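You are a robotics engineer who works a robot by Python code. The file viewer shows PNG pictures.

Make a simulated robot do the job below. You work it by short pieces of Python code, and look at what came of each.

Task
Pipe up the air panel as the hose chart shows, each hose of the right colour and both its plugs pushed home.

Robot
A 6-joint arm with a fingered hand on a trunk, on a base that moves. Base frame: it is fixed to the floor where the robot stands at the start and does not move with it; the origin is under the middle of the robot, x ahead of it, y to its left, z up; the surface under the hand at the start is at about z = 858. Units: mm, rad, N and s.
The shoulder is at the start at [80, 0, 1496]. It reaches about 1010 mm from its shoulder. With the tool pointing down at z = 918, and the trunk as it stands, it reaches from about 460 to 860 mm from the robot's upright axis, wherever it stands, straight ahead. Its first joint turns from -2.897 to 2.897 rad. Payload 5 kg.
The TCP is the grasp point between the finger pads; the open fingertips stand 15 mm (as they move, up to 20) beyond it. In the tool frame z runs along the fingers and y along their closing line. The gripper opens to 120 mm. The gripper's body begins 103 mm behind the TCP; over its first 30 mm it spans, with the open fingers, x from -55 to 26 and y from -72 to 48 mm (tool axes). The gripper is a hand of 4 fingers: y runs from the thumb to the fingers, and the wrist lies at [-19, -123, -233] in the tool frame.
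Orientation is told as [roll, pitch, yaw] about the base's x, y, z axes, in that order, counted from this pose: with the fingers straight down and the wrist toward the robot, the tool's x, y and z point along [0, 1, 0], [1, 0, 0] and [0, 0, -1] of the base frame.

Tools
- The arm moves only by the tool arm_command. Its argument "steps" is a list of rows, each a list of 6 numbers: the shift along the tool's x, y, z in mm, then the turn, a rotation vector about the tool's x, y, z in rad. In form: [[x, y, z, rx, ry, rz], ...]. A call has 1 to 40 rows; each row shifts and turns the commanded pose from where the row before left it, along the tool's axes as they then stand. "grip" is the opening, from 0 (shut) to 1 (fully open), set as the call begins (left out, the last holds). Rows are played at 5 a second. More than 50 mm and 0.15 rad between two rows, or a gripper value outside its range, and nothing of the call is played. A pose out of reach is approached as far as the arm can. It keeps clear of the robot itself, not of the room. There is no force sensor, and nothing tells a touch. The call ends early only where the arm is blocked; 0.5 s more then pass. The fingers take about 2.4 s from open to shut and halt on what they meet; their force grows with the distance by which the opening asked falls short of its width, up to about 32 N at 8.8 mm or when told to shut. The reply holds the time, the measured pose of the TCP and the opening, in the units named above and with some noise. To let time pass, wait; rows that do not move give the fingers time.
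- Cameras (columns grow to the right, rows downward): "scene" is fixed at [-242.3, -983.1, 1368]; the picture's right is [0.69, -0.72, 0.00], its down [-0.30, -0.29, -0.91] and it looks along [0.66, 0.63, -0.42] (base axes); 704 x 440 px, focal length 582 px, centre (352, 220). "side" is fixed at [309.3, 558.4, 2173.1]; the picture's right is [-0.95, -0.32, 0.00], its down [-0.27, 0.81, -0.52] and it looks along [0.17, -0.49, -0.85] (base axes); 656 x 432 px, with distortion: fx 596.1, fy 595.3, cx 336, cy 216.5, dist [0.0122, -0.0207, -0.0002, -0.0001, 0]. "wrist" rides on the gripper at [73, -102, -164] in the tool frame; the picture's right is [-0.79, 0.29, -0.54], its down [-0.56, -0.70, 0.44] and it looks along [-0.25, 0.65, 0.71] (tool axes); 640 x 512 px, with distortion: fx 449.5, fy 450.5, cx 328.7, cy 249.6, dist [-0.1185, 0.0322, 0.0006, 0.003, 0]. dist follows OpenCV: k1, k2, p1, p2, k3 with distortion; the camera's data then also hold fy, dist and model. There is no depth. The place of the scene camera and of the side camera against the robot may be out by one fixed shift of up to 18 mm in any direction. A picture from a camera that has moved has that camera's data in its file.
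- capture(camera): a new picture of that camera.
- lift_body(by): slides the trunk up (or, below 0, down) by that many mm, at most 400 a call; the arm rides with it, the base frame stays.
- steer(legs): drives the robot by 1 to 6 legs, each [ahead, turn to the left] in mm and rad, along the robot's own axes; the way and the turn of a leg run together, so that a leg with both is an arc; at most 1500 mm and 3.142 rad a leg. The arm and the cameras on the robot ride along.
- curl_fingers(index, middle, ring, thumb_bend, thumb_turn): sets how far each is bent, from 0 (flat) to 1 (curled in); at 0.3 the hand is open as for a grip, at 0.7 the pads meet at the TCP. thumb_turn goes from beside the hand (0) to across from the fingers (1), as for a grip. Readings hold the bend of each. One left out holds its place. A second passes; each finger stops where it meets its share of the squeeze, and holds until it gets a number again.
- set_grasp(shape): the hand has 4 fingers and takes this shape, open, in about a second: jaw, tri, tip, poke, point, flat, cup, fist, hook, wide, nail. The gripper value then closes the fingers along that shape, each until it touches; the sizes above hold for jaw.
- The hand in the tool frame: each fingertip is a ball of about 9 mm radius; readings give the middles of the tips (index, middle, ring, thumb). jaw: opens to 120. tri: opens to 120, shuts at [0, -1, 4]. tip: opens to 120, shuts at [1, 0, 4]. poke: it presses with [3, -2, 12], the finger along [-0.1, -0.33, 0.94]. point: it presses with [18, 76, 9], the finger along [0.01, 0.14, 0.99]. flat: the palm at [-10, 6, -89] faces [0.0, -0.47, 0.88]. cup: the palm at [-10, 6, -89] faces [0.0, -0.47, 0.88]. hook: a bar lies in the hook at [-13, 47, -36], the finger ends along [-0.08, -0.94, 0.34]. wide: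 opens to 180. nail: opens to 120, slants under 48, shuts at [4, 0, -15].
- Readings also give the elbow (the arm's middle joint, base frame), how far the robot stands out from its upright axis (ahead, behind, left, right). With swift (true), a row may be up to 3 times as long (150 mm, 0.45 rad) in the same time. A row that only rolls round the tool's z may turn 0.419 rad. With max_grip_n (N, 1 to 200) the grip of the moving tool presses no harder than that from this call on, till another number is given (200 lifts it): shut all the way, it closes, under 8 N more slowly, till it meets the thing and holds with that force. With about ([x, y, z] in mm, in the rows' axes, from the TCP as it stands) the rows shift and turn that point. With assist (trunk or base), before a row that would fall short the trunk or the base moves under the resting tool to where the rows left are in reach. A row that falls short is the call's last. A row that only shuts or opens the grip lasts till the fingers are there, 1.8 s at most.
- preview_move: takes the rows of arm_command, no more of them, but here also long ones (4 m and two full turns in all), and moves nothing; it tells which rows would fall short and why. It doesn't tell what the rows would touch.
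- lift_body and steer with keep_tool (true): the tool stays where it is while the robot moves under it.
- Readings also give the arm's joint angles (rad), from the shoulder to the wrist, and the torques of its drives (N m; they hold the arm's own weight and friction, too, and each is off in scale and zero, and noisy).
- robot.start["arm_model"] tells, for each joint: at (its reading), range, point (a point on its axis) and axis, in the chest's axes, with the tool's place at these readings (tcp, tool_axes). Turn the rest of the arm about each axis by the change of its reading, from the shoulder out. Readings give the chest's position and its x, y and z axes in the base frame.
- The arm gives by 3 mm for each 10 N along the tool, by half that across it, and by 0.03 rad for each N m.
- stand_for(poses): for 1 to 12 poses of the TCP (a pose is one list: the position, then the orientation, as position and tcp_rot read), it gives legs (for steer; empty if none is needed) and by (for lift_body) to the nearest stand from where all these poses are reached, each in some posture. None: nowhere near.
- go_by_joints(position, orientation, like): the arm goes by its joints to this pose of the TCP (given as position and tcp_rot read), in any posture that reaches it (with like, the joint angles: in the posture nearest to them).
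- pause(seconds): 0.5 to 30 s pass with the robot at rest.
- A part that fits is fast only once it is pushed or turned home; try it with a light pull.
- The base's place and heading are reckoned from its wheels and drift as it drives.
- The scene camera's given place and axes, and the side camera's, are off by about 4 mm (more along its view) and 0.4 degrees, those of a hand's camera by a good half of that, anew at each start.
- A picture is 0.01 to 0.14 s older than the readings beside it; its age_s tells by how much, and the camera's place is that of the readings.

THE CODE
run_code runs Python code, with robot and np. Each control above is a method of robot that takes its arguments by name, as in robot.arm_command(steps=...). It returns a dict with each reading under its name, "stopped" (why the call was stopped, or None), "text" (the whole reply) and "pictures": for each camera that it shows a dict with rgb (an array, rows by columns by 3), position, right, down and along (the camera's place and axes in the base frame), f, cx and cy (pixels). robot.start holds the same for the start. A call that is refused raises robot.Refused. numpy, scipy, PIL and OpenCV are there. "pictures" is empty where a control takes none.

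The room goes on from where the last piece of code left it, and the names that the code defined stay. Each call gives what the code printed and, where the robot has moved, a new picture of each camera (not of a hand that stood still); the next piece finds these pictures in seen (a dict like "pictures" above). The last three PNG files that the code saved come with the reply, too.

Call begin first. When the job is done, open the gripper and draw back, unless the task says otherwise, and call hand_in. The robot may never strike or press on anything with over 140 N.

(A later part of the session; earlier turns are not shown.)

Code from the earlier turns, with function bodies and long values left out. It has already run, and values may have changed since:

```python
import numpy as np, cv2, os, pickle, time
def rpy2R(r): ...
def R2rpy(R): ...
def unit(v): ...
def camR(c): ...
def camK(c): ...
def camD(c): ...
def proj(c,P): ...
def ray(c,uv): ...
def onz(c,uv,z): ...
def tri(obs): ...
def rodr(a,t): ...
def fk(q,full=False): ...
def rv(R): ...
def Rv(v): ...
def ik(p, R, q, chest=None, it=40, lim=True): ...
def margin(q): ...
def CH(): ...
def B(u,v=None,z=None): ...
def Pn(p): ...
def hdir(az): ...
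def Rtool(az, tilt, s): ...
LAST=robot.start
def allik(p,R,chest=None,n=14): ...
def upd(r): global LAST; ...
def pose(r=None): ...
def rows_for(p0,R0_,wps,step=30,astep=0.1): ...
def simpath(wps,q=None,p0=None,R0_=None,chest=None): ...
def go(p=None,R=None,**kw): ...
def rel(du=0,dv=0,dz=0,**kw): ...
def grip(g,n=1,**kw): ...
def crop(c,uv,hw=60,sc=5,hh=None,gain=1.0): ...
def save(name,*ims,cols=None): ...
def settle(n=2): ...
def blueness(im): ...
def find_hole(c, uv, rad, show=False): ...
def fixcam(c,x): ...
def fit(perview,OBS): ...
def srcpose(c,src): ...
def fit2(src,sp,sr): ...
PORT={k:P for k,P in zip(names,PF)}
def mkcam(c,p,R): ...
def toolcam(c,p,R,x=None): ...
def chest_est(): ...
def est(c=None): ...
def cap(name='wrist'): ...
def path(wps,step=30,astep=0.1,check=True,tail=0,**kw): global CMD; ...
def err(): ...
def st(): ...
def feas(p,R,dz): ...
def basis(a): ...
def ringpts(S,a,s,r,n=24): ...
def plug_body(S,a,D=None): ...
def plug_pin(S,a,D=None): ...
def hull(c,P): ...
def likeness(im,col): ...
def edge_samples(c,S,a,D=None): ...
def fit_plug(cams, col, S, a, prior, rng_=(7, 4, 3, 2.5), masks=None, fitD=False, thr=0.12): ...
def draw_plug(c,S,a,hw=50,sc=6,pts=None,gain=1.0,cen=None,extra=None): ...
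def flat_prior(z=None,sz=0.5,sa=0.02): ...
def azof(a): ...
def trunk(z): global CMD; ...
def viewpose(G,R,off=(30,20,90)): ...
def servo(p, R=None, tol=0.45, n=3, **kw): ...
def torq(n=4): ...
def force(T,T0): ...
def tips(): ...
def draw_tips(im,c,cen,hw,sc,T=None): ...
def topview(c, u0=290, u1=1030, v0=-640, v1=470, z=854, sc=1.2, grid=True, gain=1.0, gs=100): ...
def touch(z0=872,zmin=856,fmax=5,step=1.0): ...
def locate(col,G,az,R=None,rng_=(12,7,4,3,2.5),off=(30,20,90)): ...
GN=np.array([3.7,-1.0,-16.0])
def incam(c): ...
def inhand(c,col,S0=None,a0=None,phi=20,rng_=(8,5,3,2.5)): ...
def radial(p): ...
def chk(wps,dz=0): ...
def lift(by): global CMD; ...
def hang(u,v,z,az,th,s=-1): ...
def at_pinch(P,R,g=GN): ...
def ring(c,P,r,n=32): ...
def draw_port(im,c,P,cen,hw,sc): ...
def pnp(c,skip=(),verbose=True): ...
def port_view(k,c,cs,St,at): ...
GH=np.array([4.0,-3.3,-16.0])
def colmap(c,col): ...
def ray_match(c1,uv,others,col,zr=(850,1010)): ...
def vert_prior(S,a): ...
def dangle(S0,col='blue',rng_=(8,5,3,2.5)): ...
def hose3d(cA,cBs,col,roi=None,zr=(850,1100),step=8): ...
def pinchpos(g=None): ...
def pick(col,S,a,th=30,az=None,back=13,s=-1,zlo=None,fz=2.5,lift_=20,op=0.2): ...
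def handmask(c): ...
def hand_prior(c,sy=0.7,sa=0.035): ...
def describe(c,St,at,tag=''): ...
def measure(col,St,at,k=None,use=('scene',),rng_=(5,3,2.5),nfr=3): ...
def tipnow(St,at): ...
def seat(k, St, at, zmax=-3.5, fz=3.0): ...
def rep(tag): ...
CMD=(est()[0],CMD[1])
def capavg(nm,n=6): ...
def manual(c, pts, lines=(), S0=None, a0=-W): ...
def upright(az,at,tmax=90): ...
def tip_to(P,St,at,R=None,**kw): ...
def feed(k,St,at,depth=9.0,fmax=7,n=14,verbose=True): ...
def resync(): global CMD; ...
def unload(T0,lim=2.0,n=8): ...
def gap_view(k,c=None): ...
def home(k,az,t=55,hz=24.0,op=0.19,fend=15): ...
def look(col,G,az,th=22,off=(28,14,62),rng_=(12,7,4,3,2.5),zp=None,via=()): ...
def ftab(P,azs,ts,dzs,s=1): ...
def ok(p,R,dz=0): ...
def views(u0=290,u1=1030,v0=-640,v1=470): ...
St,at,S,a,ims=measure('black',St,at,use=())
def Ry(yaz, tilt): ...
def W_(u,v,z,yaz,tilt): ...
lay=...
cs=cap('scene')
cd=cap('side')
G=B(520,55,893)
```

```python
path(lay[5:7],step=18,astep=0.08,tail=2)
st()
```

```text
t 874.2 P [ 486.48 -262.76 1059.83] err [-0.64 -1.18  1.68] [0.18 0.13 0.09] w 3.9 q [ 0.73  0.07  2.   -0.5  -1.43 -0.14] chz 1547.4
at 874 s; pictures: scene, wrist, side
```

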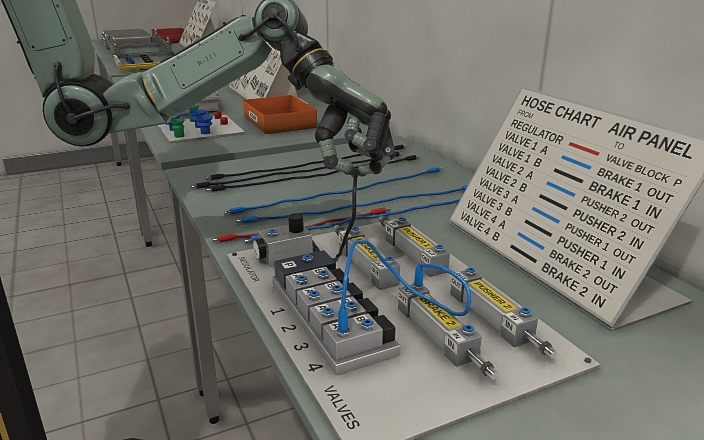

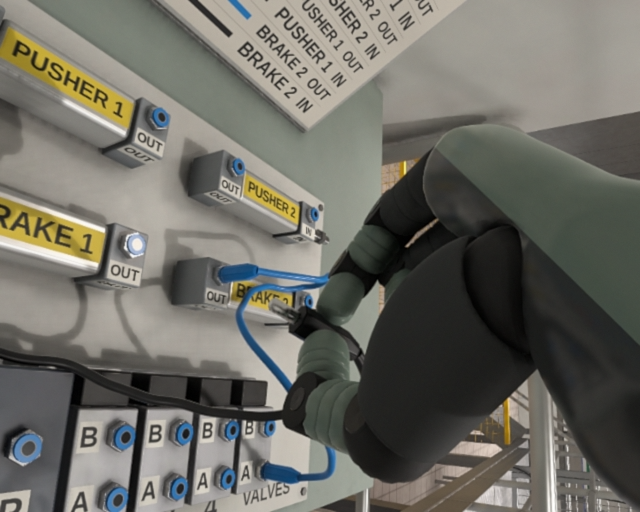

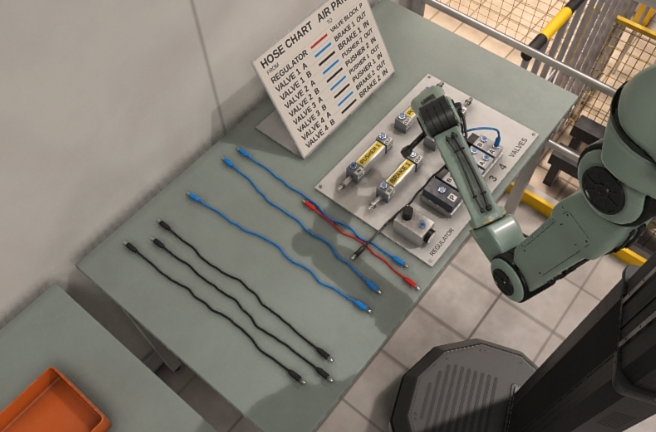

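```python
St,at,S,a,ims=measure('black',St,at,use=())
cs=capavg('scene',3);cd=cap('side')
save('a',ims[0],crop(cs,(355,200),80,4,gain=1.4)); save('b',crop(cd,(420,190),90,4,gain=1.3))
```

```text
meas n42 rms0.49 S [17.39 -2.53 -8.16] phi -2.5 yaw -2.6 grip 12.8 off [ 0.3  -0.69  7.42] w 3.9
at 874 s; pictures: a.png, b.png
```

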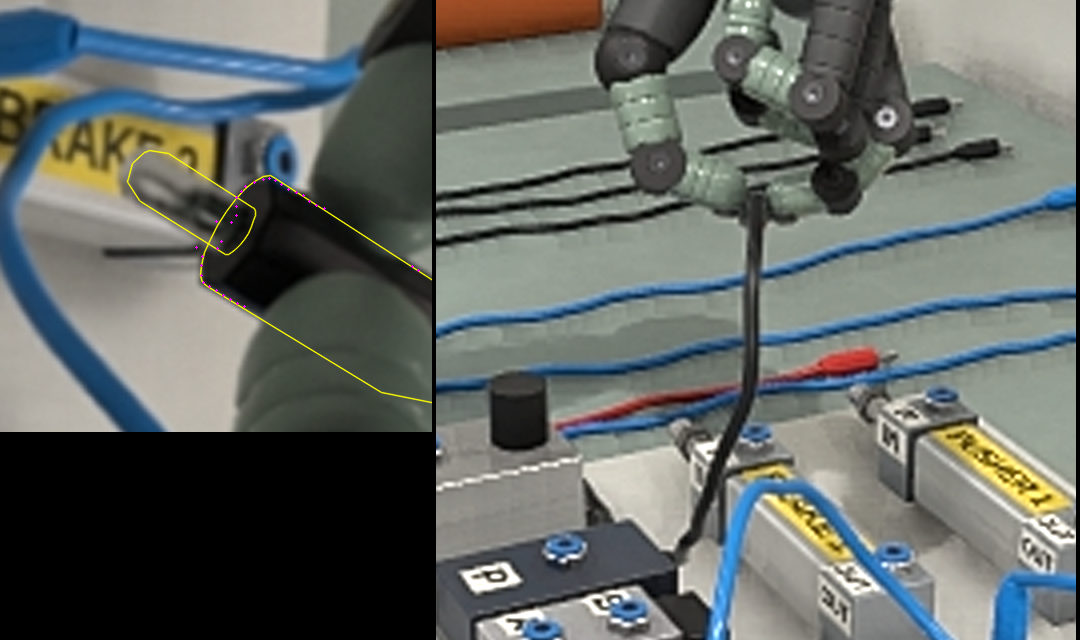

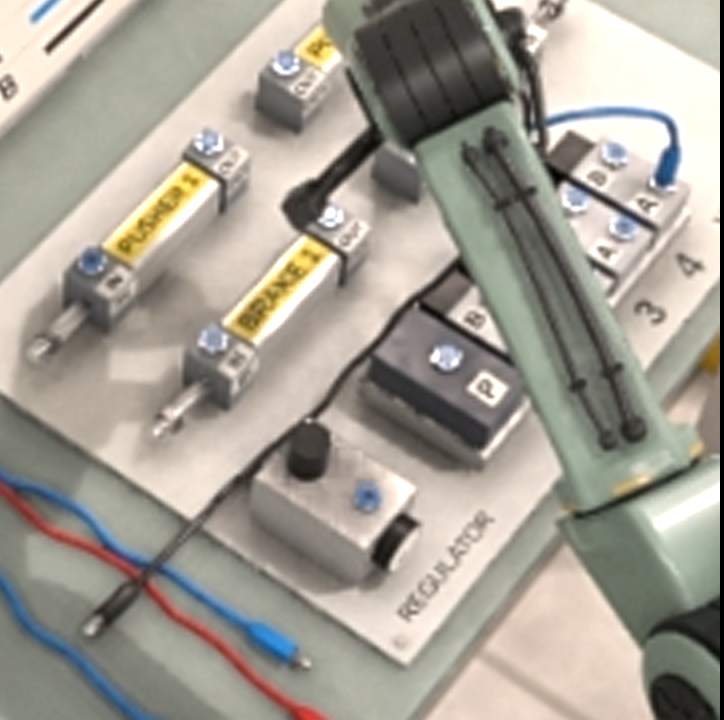

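```python
c=pnp(cap()); H=hose3d(c,[cs],'blue',roi=(370,640,-520,-330),zr=(900,1080),step=12)
print(H[np.argsort(H[:,0])].round(0))
H=hose3d(c,[cs],'black',roi=(380,540,-380,-100),zr=(858,1080),step=14); print(H[np.argsort(H[:,1])].round(0) if len(H) else H)
for k_ in ('B1OUT','2B','4B'):
    print(k_,[(az,ok(*at_pinch(PORT[k_]+[0,0,25],Rtool(az,45,1),GH))) for az in (-180,-165,-150,-135,-120)])
```

```text
pnp ['P', '1A', '1B', '2A', '2B', '3A', '3B', 'B1OUT', 'P1OUT', 'P2OUT'] shift [ 0.22  0.63 -0.03] res 0.2
[[ 385. -369.  911.    7.]
 [ 429. -332.  902.    5.]
 [ 464. -337.  988.    3.]
 [ 471. -335.  983.    8.]
 [ 476. -334.  977.    9.]
 [ 482. -335.  968.   13.]
 [ 488. -336.  959.   17.]
 [ 496. -338.  949.   17.]
 [ 531. -381.  907.    9.]
 [ 550. -354.  916.   21.]
 [ 550. -356.  928.   17.]
 [ 550. -369.  944.    5.]
 [ 550. -360.  939.   10.]]
[[ 446. -336. 1062.    6.]
 [ 454. -320. 1074.    5.]
 [ 466. -297. 1029.    9.]
 [ 470. -291. 1046.    0.]
 [ 473. -286. 1041.    4.]
 [ 520. -274. 1078.    6.]
 [ 480. -273. 1072.   11.]
 [ 486. -271. 1073.   17.]
 [ 519. -264. 1075.   22.]
 [ 524. -256. 1075.   22.]
 [ 504. -222. 1002.    7.]
 [ 509. -215. 1011.    2.]
 [ 515. -201.  975.   12.]
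 [ 519. -194.  987.    8.]
 [ 522. -188.  997.    4.]
 [ 528. -177.  967.   12.]
 [ 536. -153. 1055.    4.]
 [ 536. -151. 1072.   17.]
 [ 535. -147. 1066.   11.]
 [ 537. -145. 1069.   13.]]
B1OUT [(-180, '0.27'), (-165, '0.30'), (-150, '0.44'), (-135, '0.61'), (-120, '0.81')]
2B [(-180, '0.16'), (-165, '0.32'), (-150, '0.50'), (-135, '0.71'), (-120, '0.77')]
4B [(-180, '0.35'), (-165, '0.50'), (-150, '0.68'), (-135, '0.88'), (-120, '0.92')]
at 874 s; pictures: none, as the robot has not moved
```

```python
def phi_of(at): return float(np.degrees(np.arctan2(at[2],at[0])))
R=Rtool(-150,50,1)
P=PORT['B1OUT']+[0,0,18]; p=P-R@(St+at*14)
wps=[(p+[0,0,70],R),(p,R)]
chk(wps); path(wps,step=15,astep=0.08,tail=2)
St,at,S,a,ims=measure('black',St,at,k='B1OUT')
save('a',*ims)
```

```text
sim err 0.0 margin 0.36 jump 0.16 [ 0.57  0.47  0.93 -1.03 -1.53  0.64]
meas n[42, 25] rms0.46 dtip[0.8 1.1 1.1] S [17.06 -2.88 -7.65] phi -0.5 yaw -3.8 grip 12.5 off [-0.   -0.86  6.87] w 3.3
   tip-port [-2.48  0.66 17.88] axis [ 0.53  0.38 -0.76]
at 877 s; pictures: scene, wrist, side, a.png
```

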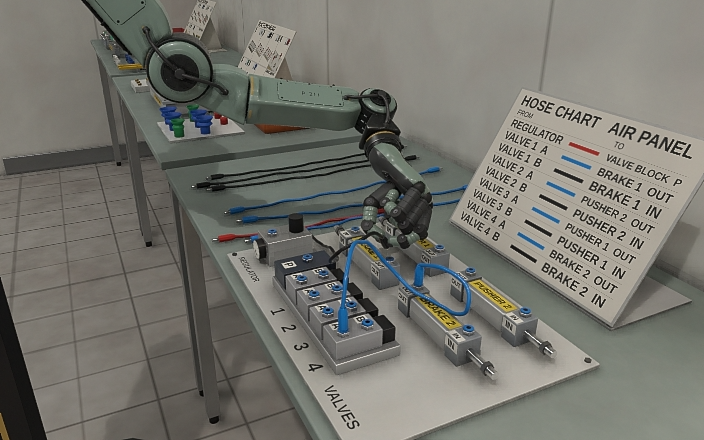

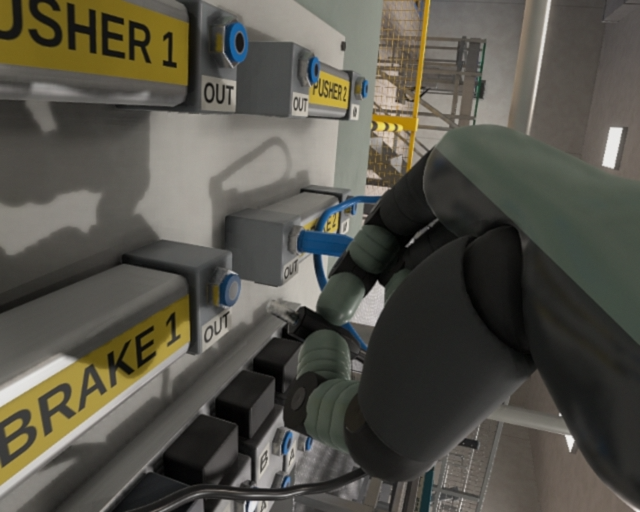

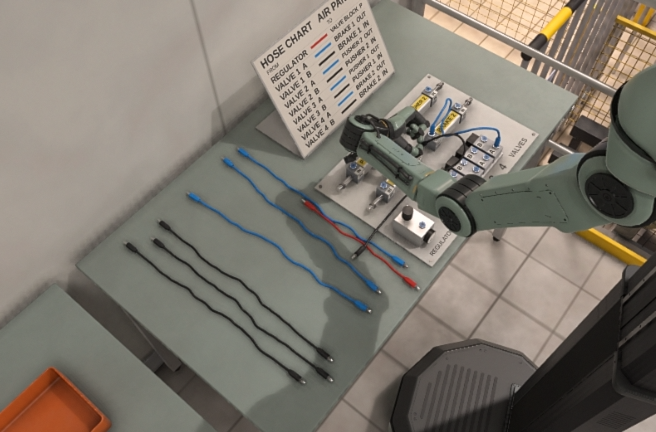

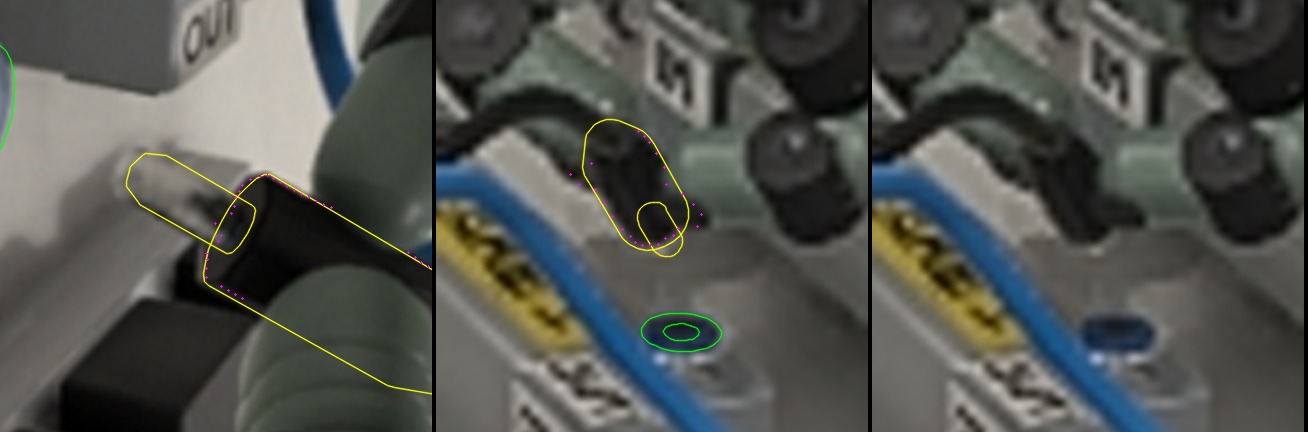

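```python
src='''
def midtips():
    ti,tt=tips(); return (ti+tt)/2+unit([0.06,1,0.09])*0.9
def rolled(St,at,dphi,mid):
    # the plug after turning by dphi (deg) in the pinch
    n=unit([0.06,1,0.09]); s=(mid-St)@at; off=St+at*s-mid; Q=Rv(-n*np.radians(dphi)); a2=Q@at
    g=-s+0.57*np.linalg.norm(off-n*(off@n))*np.radians(dphi)
    return mid+Q@off+a2*g,a2
def swing(k,St,at,dphi,T0,fz=2.0,stp=3.0,R1=None):
    mid=midtips(); n=int(np.ceil(abs(dphi)/stp)); R0_=CMD[1].copy(); w=rv((R0_ if R1 is None else R1)@R0_.T)
    N=lambda S,a:S+a*11.1
    base=CMD[0]+R0_@N(St,at); log=[]
    for i in range(1,n+1):
        S2,a2=rolled(St,at,dphi*i/n,mid); R=Rv(w*i/n)@R0_
        go(base-R@N(S2,a2),R,check=False); f=force(torq(2),T0)
        dep=(est()[0]+est()[1]@N(S2,a2)-PORT[k])[2]
        if dep>-2.5 or f[2]>fz: base[2]+=np.clip((f[2]-fz)*0.2,-0.4,0.6)
        log.append('%.1f:%s'%(dep,np.round(f,1).tolist()))
    print('swing',' '.join(log))
    return S2,a2
'''
open('lib23.py','w').write(src); exec(src)
Sx,ax=rolled(St,at,18,midtips()); print(Sx,phi_of(ax))
go(CMD[0]+(PORT['B1OUT']+[0,0,7]-(tipnow(St,at)-est()[1]@at*2.9)),step=6,tail=1)
T0,f,z=seat('B1OUT',St,at,zmax=-3.8,fz=2.0)
im0=draw_plug(cap(),*(lambda p,R:(p+R@St,R@at))(*est()),54,4)
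grip(0,max_grip_n=6); settle(1)
St2,at2=swing('B1OUT',St,at,18,T0)
print('expected',St2,phi_of(at2))
St3,at3,S,a,ims=measure('black',St2,at2,k='B1OUT')
save('a',im0,*ims)
```

```text
[15.5  -3.15 -3.75] 17.547836482879525
  seat [0.91 0.1  1.28] F [-0.27  0.04  0.03]
  seat [ 0.24  0.3  -0.43] F [ 0.05 -0.43  1.3 ]
  seat [-0.38  0.39 -1.11] F [-0.06 -2.    1.5 ]
  seat [-0.68 -0.26 -1.66] F [-1.   -2.72  3.15]
swing 0.2:[-1.6, -0.7, 2.1] 1.6:[-0.1, 0.2, 0.1] 0.3:[-0.8, -1.4, 0.3] 0.2:[-1.1, -0.6, 1.2] -0.3:[-2.0, -0.6, 2.2] -0.4:[0.1, -0.6, -0.2]
expected [15.44 -3.13 -3.87] 17.547836482879525
meas n[45, 23] rms0.37 dtip[0.3 0.5 0.4] S [15.24 -3.28 -7.99] phi 3.1 yaw -3.6 grip 11.6 off [-0.39 -0.69  6.25] w 4.0
   tip-port [6.99 3.01 0.87] axis [ 0.49  0.35 -0.8 ]
at 897 s; pictures: scene, wrist, side, a.png
```

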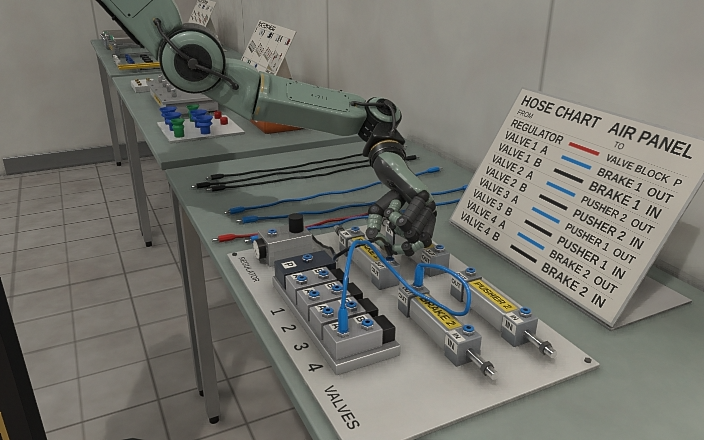

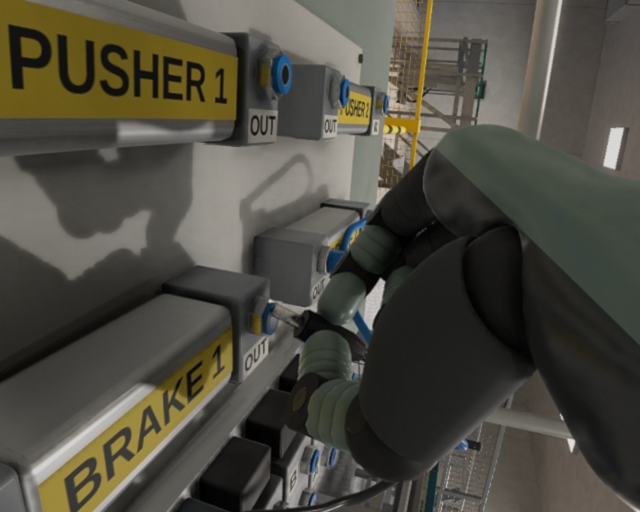

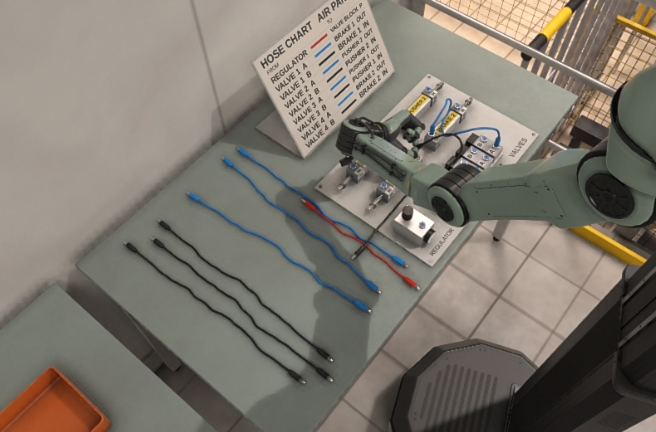

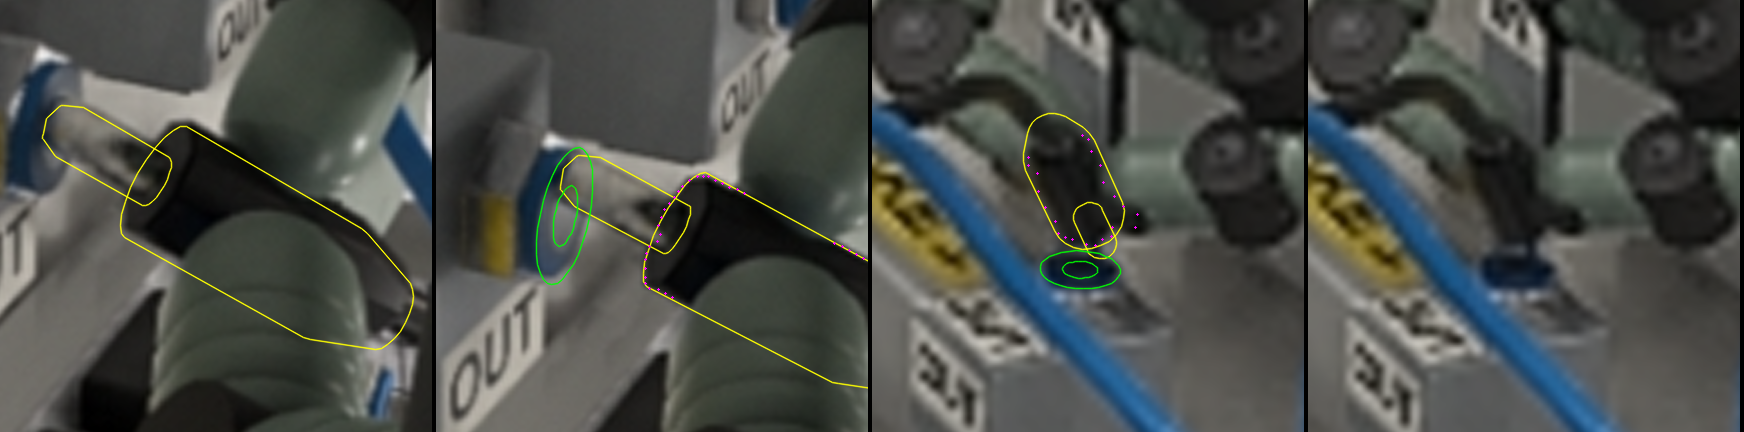

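```python
St,at=St3,at3
resync(); rel(dz=7,check=False)
src='''
def nose(St,at): p,R=est(); return p+R@(St+at*11.1)
def nose_to(P,St,at,R=None,**kw):
    R=CMD[1] if R is None else R
    return go(np.array(P)-R@(St+at*11.1)+(CMD[0]-est()[0]),R,**kw)
def wswing(St,at,dphi,T0,back,stp=4.0,pre=0.0,fmax=9):
    # hand moves so that the nose, held by a wall, stays put; back = unit vector into the wall
    mid=midtips(); n=int(np.ceil(abs(dphi)/stp)); R=CMD[1].copy(); N=lambda S,a:S+a*11.1
    base=CMD[0]+R@N(St,at)+back*pre; log=[]
    for i in range(1,n+1):
        S2,a2=rolled(St,at,dphi*i/n,mid); go(base-R@N(S2,a2),R,check=False); f=force(torq(2),T0)
        log.append('%.1f/%.1f'%(-f@Pn(back),f[2]))
        if np.linalg.norm(f)>fmax: break
    print('swing F wall/up',' '.join(log))
    return S2,a2
'''
open('lib24.py','w').write(src); exec(src)
R=Rtool(-165,48,1)
nose_to(B(526,-268,915),St,at,R,step=8,astep=0.06)
nose_to(B(528,-268,891),St,at,step=6,tail=1)
print(Pn(nose(St,at)))
T0=torq(4)
for i in range(6):
    go(CMD[0]-hdir(-165)*1.3,check=False); f=force(torq(2),T0); print(Pn(nose(St,at)),f)
    if -f[0]>1.5: break
St2,at2=wswing(St,at,16,T0,-hdir(-165))
print('expected',St2,phi_of(at2))
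St3,at3,S,a,ims=measure('black',St2,at2,use=())
print(Pn(nose(St3,at3)))
save('a',*ims)
```

```text
[ 528.48 -268.33  890.36]
[ 529.81 -268.07  890.07] [ 0.54  0.   -0.12]
[ 531.78 -267.7   890.56] [ 1.15  0.52 -1.11]
[ 532.45 -267.38  890.83] [ 0.62  0.4  -1.77]
[ 533.91 -266.25  890.57] [-0.76  0.21 -0.42]
[ 535.17 -266.93  890.63] [-2.07 -0.09 -0.48]
swing F wall/up 2.2/-0.0 1.8/-0.7 -2.1/-1.7 -1.5/-1.1
expected [13.76 -3.49 -4.58] 19.129484664670407
meas n21 rms0.72 S [12.4  -2.78 -2.69] phi 24.2 yaw -2.2 grip 12.6 off [-3.71 -0.69  8.17] w 2.2
[ 532.62 -267.55  889.82]
at 916 s; pictures: scene, wrist, side, a.png
```

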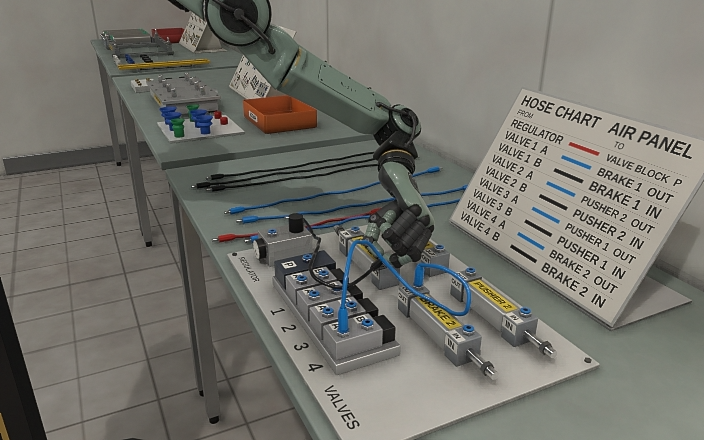

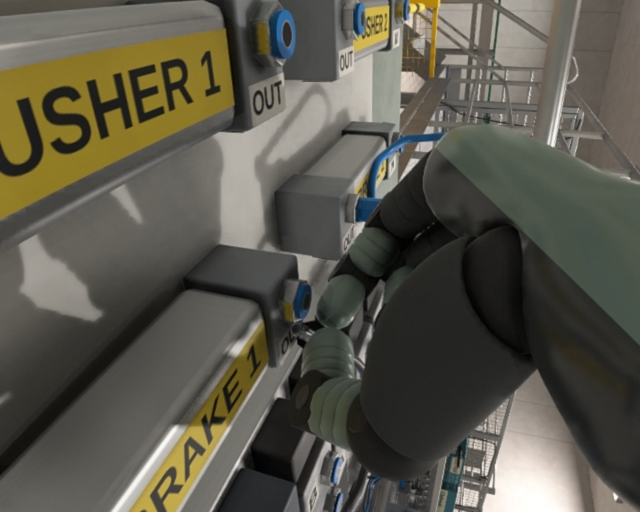

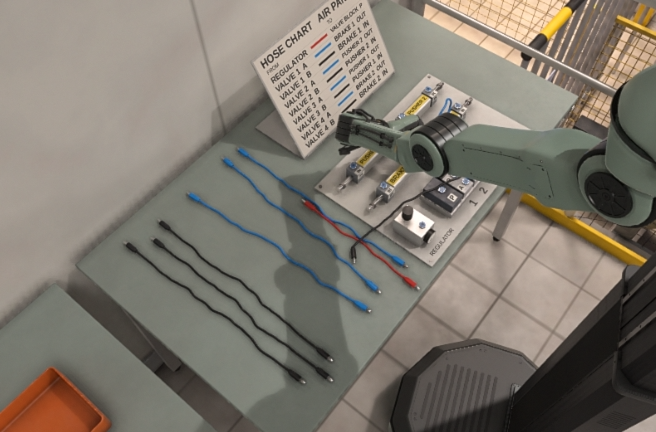

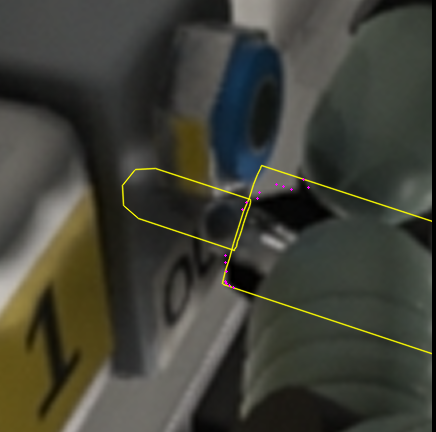

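```python
cs=capavg('scene',6); c=capavg('wrist',3)
save('a',crop(c,(315,328),45,6,gain=2.0),crop(cs,(372,262),36,8,gain=1.8)); save('b',crop(cs,(350,265),90,5,hh=70,gain=1.4))
print(LAST['fingertips'],Pn(pinchpos(GH)))
```

```text
[[6.0, 7.3, -14.7], [-11.2, -2.1, -66.5], [-32.5, -7.1, -74.7], [3.2, -12.3, -17.5]] [ 533.58 -267.28  915.54]
at 916 s; pictures: a.png, b.png
```

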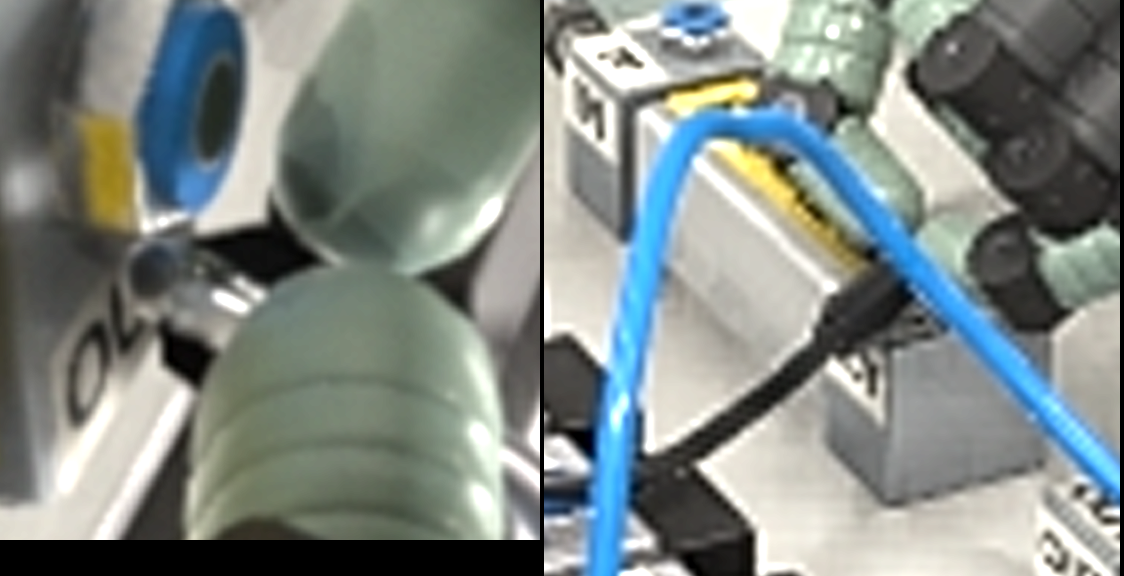

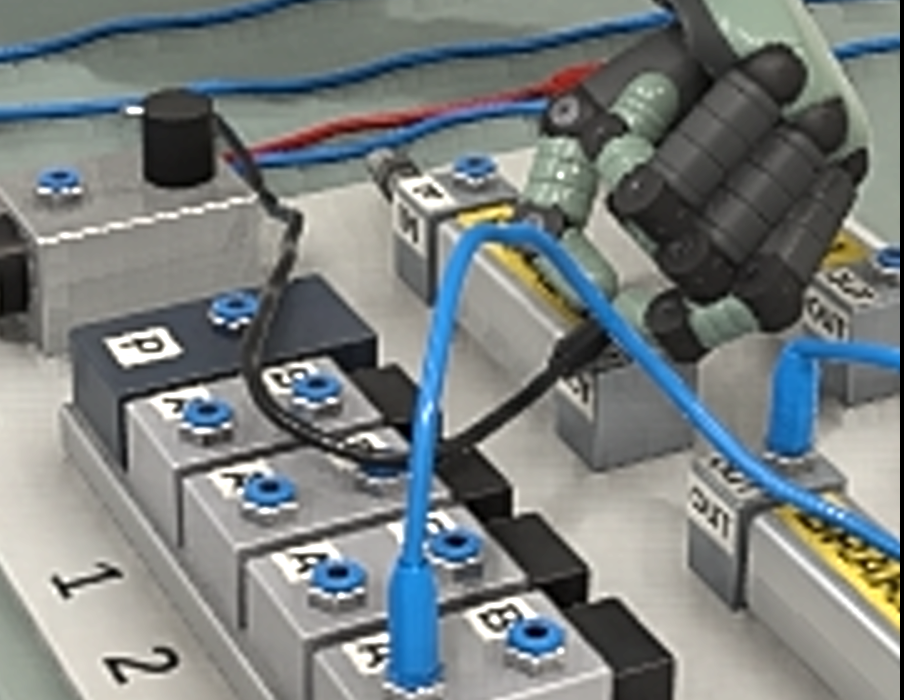

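```python
resync(); rel(du=3,dz=14,step=5,check=False); rel(du=15,dz=45,step=15,check=False)
grip(0.2,max_grip_n=200)
cs=capavg('scene',6); c=capavg('wrist',2)
save('a',crop(cs,(372,262),36,8,gain=1.8))
```

```text
at 921 s; pictures: scene, wrist, side, a.png
```

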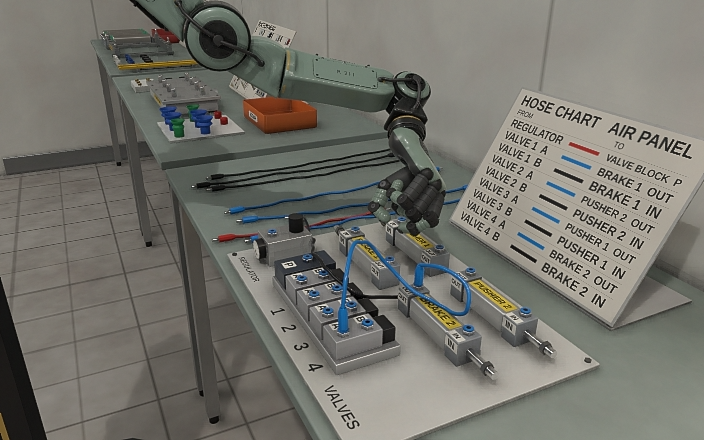

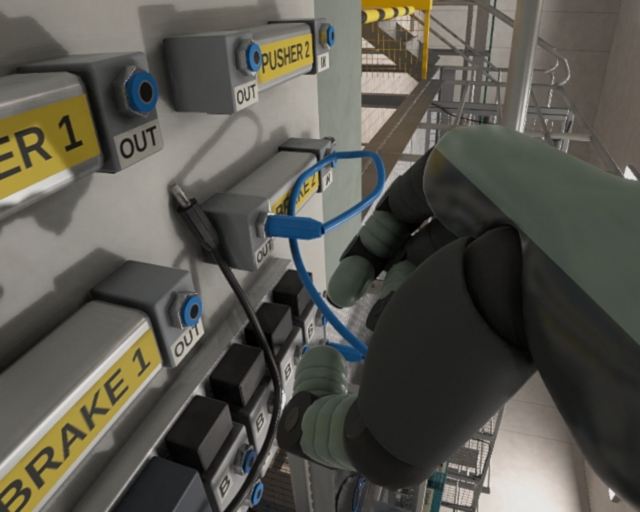

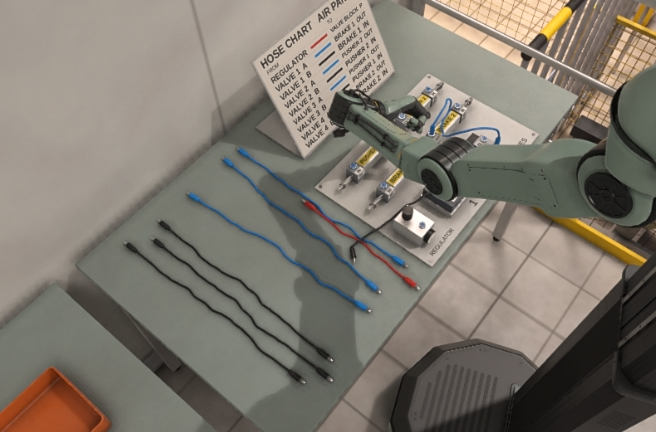

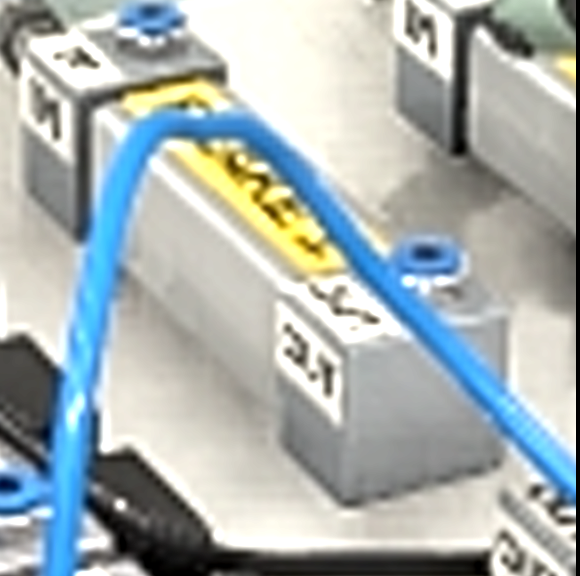

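```python
rel(dz=60,step=20,check=False)
for g in (0.3,0.2,0.16,0.13,0.10,0.06,0.0):
    grip(g,max_grip_n=200 if g else 5); settle(2); t=np.mean([settle(1)['fingertips'] for i in range(3)],0)
    print(g,LAST['gripper_width'],t[0].round(1),t[3].round(1),'gap %.1f'%(np.linalg.norm(t[0]-t[3])-18),np.round(LAST['bend'],2))
cd=capavg('side',2); save('a',topview(cd,380,680,-160,140,z=856,sc=3,gs=50))
for az in (90,105,120,135):
    print(az,[(th,ok(*at_pinch(B(515,40,860),Rtool(az,th,-1)))) for th in (25,35,40,45)],[(th,ok(*at_pinch(B(515,40,860),Rtool(az,th,-1)),-100)) for th in (35,40,45)])
```

```text
0.3 35.9 [  2.6  26.5 -14.2] [  3.1 -28.6 -17. ] gap 37.2 [0.7  0.93 0.95 0.48 1.  ]
0.2 24.1 [  2.9  22.7 -14.5] [  2.6 -22.1 -15.2] gap 26.8 [0.72 0.93 0.95 0.48 1.  ]
0.16 18.7 [  3.4  19.  -14.8] [  3.  -19.1 -16.3] gap 20.1 [0.72 0.93 0.95 0.48 1.  ]
0.13 15.8 [  4.4  17.1 -14.8] [  2.3 -16.9 -17.2] gap 16.1 [0.73 0.93 0.95 0.48 1.  ]
0.1 10.8 [  4.2  15.9 -14. ] [  3.4 -16.6 -15.8] gap 14.6 [0.73 0.93 0.95 0.48 1.  ]
0.06 7.7 [  4.7  13.3 -14.5] [  3.4 -14.3 -17.1] gap 9.8 [0.74 0.93 0.95 0.48 1.  ]
0.0 0.1 [  6.    6.8 -15. ] [  2.8  -7.9 -17. ] gap -2.8 [0.76 0.99 1.   0.54 1.  ]
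90 [(25, '0.89'), (35, '0.88'), (40, '0.85'), (45, '0.82')] [(35, '0.67'), (40, '0.66'), (45, '0.64')]
105 [(25, '0.75'), (35, '0.68'), (40, '0.64'), (45, '0.61')] [(35, '0.48'), (40, '0.46'), (45, '0.44')]
120 [(25, '0.58'), (35, '0.51'), (40, '0.48'), (45, '0.45')] [(35, '0.31'), (40, '0.29'), (45, '0.27')]
135 [(25, '0.43'), (35, '0.37'), (40, '0.35'), (45, '0.34')] [(35, '0.17'), (40, '0.14'), (45, '0.13')]
at 938 s; pictures: scene, wrist, side, a.png
```

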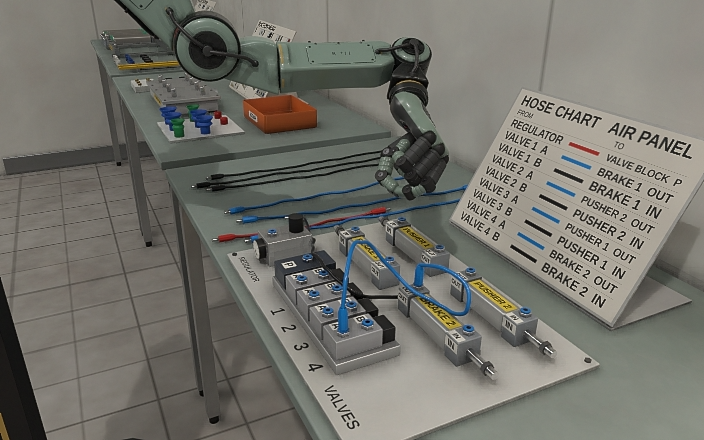

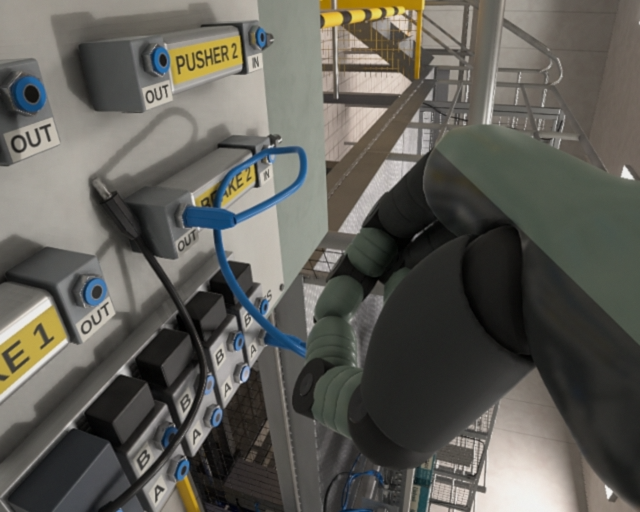

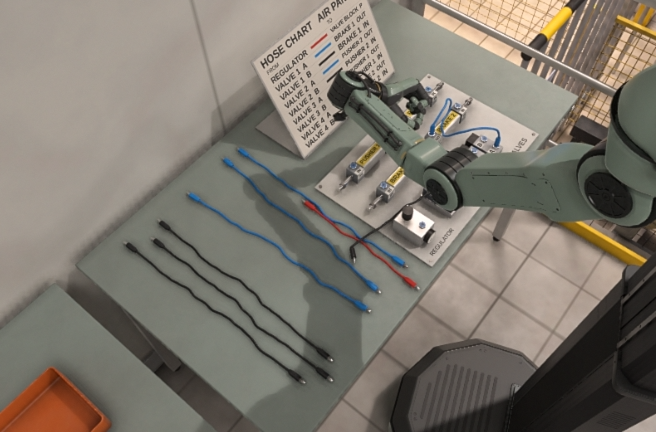

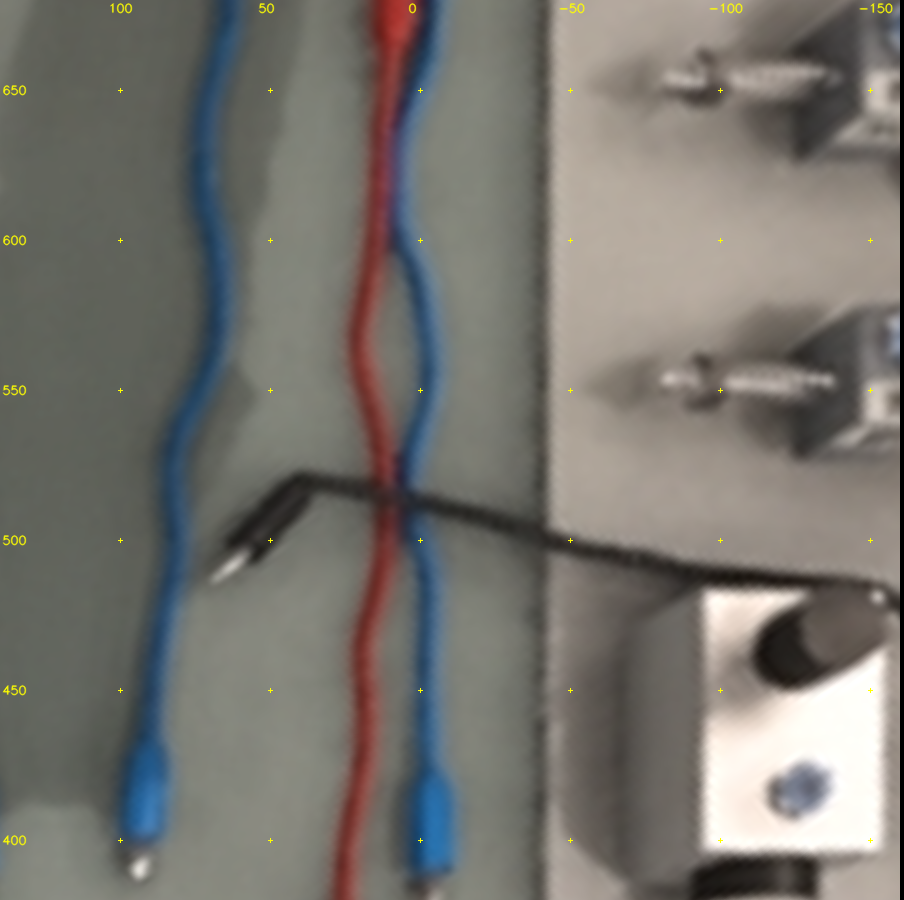

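```python
grip(0.2,max_grip_n=200)
via=[W_(560,-200,1080,-40,20),W_(550,-50,1040,10,-15)]
S,a,im,c=look('black',B(506,52,856.5),135,th=40,via=via)
save('a',im)
```

```text
sim err 0.0 margin 0.22 jump 0.19 [ 0.71  0.4   0.75  0.86 -1.52 -1.13]
plug [495.66  60.96 856.39] 137.9 68 68 0.3
at 946 s; pictures: scene, wrist, side, a.png
```

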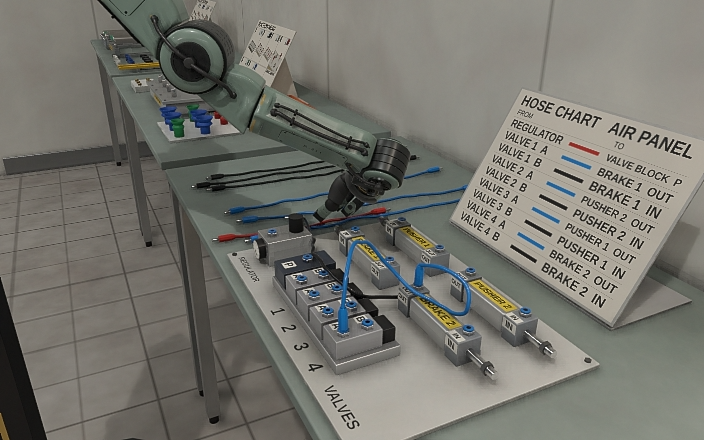

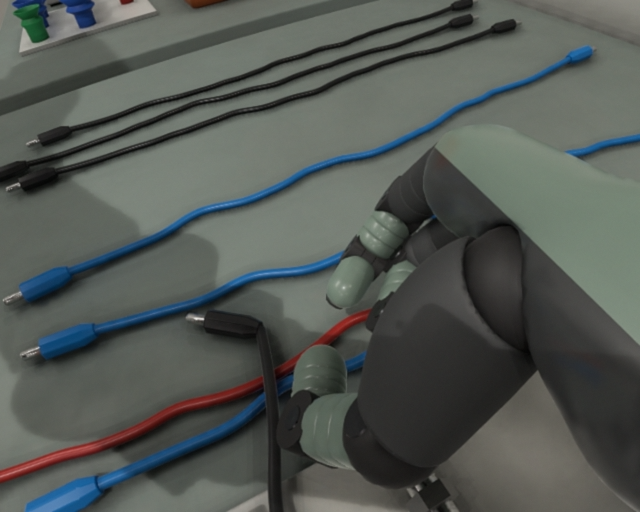

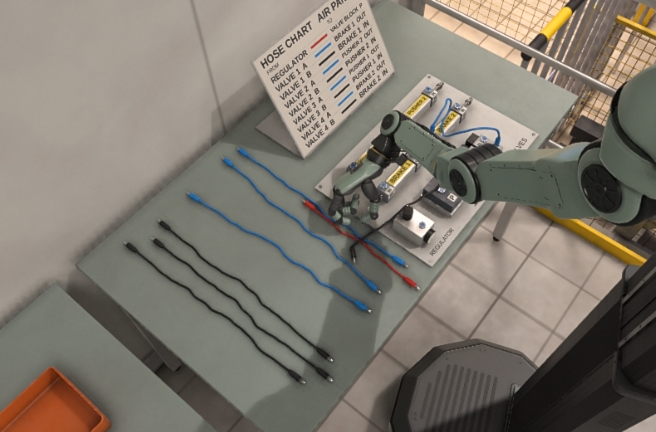

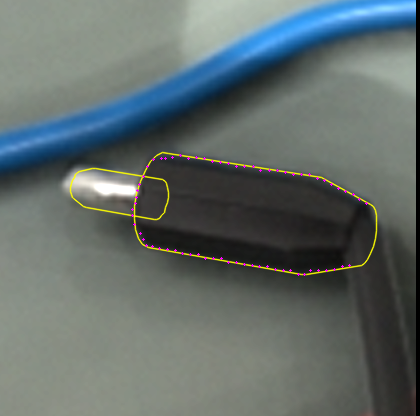

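```python
def touch(R,u,v,z0=874,fz=2.5):
    p=B(u,v,z0)-R@GN; go(p+[0,0,12],R,step=20); go(p,R,step=6,tail=2); T0=torq(4); log=[]
    for i in range(14):
        rel(dz=-1.5,check=False); f=force(torq(2),T0); log.append((pinchpos()[2],f[2]))
        if f[2]>fz: break
    t=np.mean([settle(1)['fingertips'] for i in range(3)],0); p,R_=est()
    print('  z',' '.join('%.1f:%.1f'%l for l in log[-4:]),'| tips z',[round((p+R_@x)[2],1) for x in t])
    return cap('scene')
go(CMD[0]+[0,0,40])
go(*at_pinch(B(560,250,930),Rtool(90,40,-1)))
ims=[]
for th in (40,30,20,8):
    print(th); cs=touch(Rtool(90,th,-1),560,255); ims.append(crop(cs,proj(cs,pinchpos()+[0,0,30])[0],36,6,gain=1.6)); rel(dz=12,check=False)
save('a',*ims)
```

```text
40
  z 870.5:0.5 869.9:1.1 867.8:-2.0 868.0:4.2 | tips z [np.float64(866.7), np.float64(888.6), np.float64(883.4), np.float64(868.5)]
30
  z 863.5:0.5 863.2:-0.4 860.9:0.8 860.4:5.1 | tips z [np.float64(859.5), np.float64(886.6), np.float64(884.5), np.float64(860.6)]
20
  z 862.6:-0.1 861.0:0.9 860.7:2.4 861.1:6.5 | tips z [np.float64(859.6), np.float64(892.8), np.float64(894.6), np.float64(860.7)]
8
  z 864.4:1.5 862.5:-0.2 861.7:0.7 860.6:3.2 | tips z [np.float64(859.8), np.float64(897.6), np.float64(904.1), np.float64(861.3)]
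at 1009 s; pictures: scene, wrist, side, a.png
```

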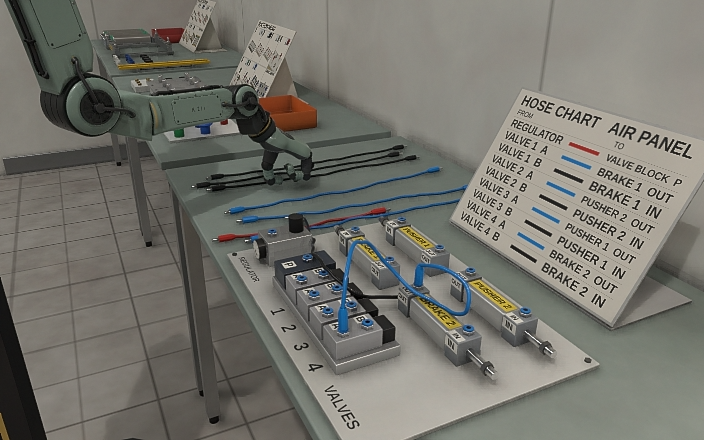

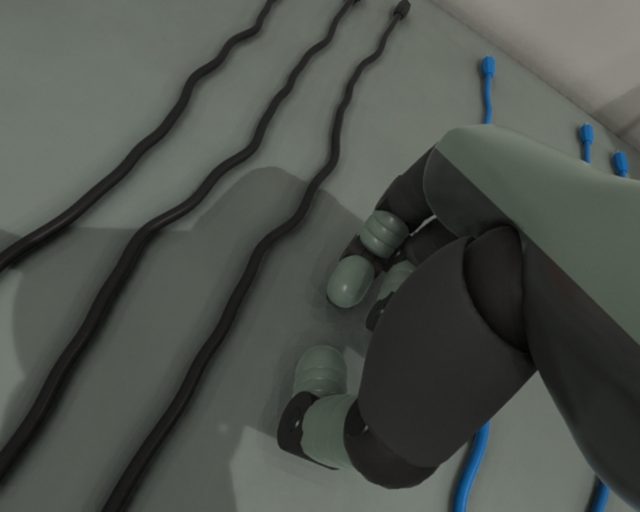

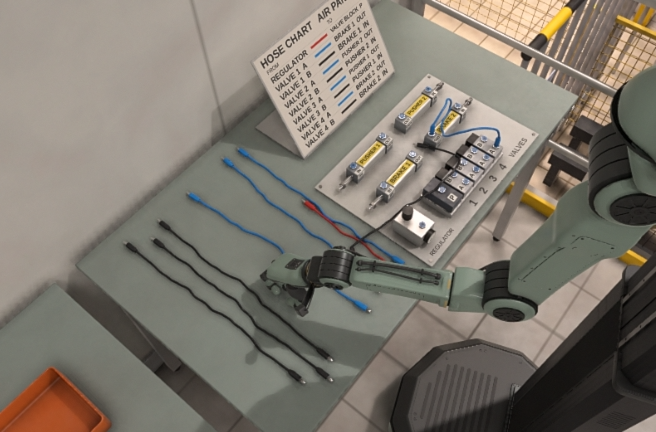

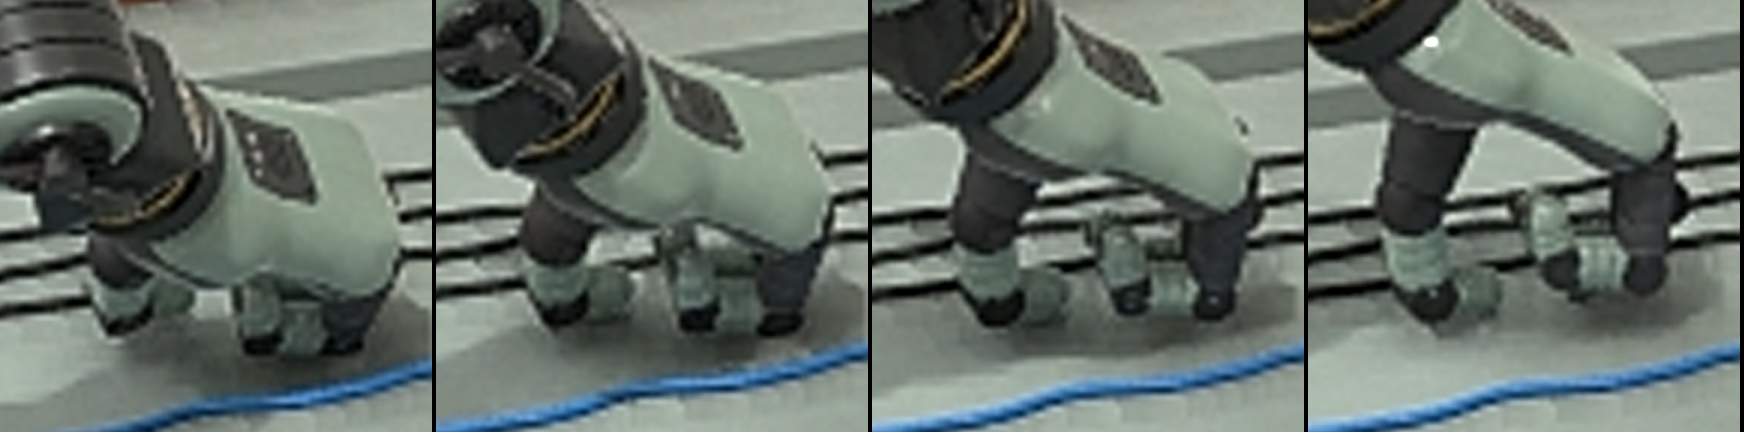

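```python
rel(dz=50,step=20)
def tipz(n=3):
    t=np.mean([settle(1)['fingertips'] for i in range(n)],0); p,R_=est()
    return 'tips z %.1f %.1f gap %.1f'%((p+R_@t[0])[2],(p+R_@t[3])[2],np.linalg.norm(t[0]-t[3])-18)
th=28; az=130; back=14
R=Rtool(az,th,-1); G=S-a*back; G[2]=S[2]+4.2; p=G-R@GN
go(p+[0,0,55],R,step=25); go(p+[0,0,22],R,step=20); servo(p+[0,0,9],R,tol=0.6,step=10)
go(CMD[0]+[0,0,-4],check=False,tail=1); T0=torq(4)
for i in range(12):
    e=Pn(G-pinchpos()); go(CMD[0]+B(0.5*np.clip(e[0],-1,1),0.5*np.clip(e[1],-1,1),-1.3),check=False); f=force(torq(2),T0)
    if f[2]>3: break
print('down',Pn(pinchpos()-(S-a*back)),f,tipz())
ims=[draw_plug(cap(),S,a,52,4,cen=(318,328),gain=1.6)]
grip(0,max_grip_n=5); settle(2); print('closed',force(torq(2),T0),tipz(),LAST['gripper_width'])
ims.append(draw_plug(cap(),S,a,52,4,cen=(318,328),gain=1.6))
save('a',*ims)
```

```text
down [-0.18 -0.58  5.18] [0.66 1.52 4.74] tips z 860.3 861.8 gap 25.4
closed [0.8  0.47 3.86] tips z 861.7 862.1 gap 8.5 7.7
at 1028 s; pictures: scene, wrist, side, a.png
```

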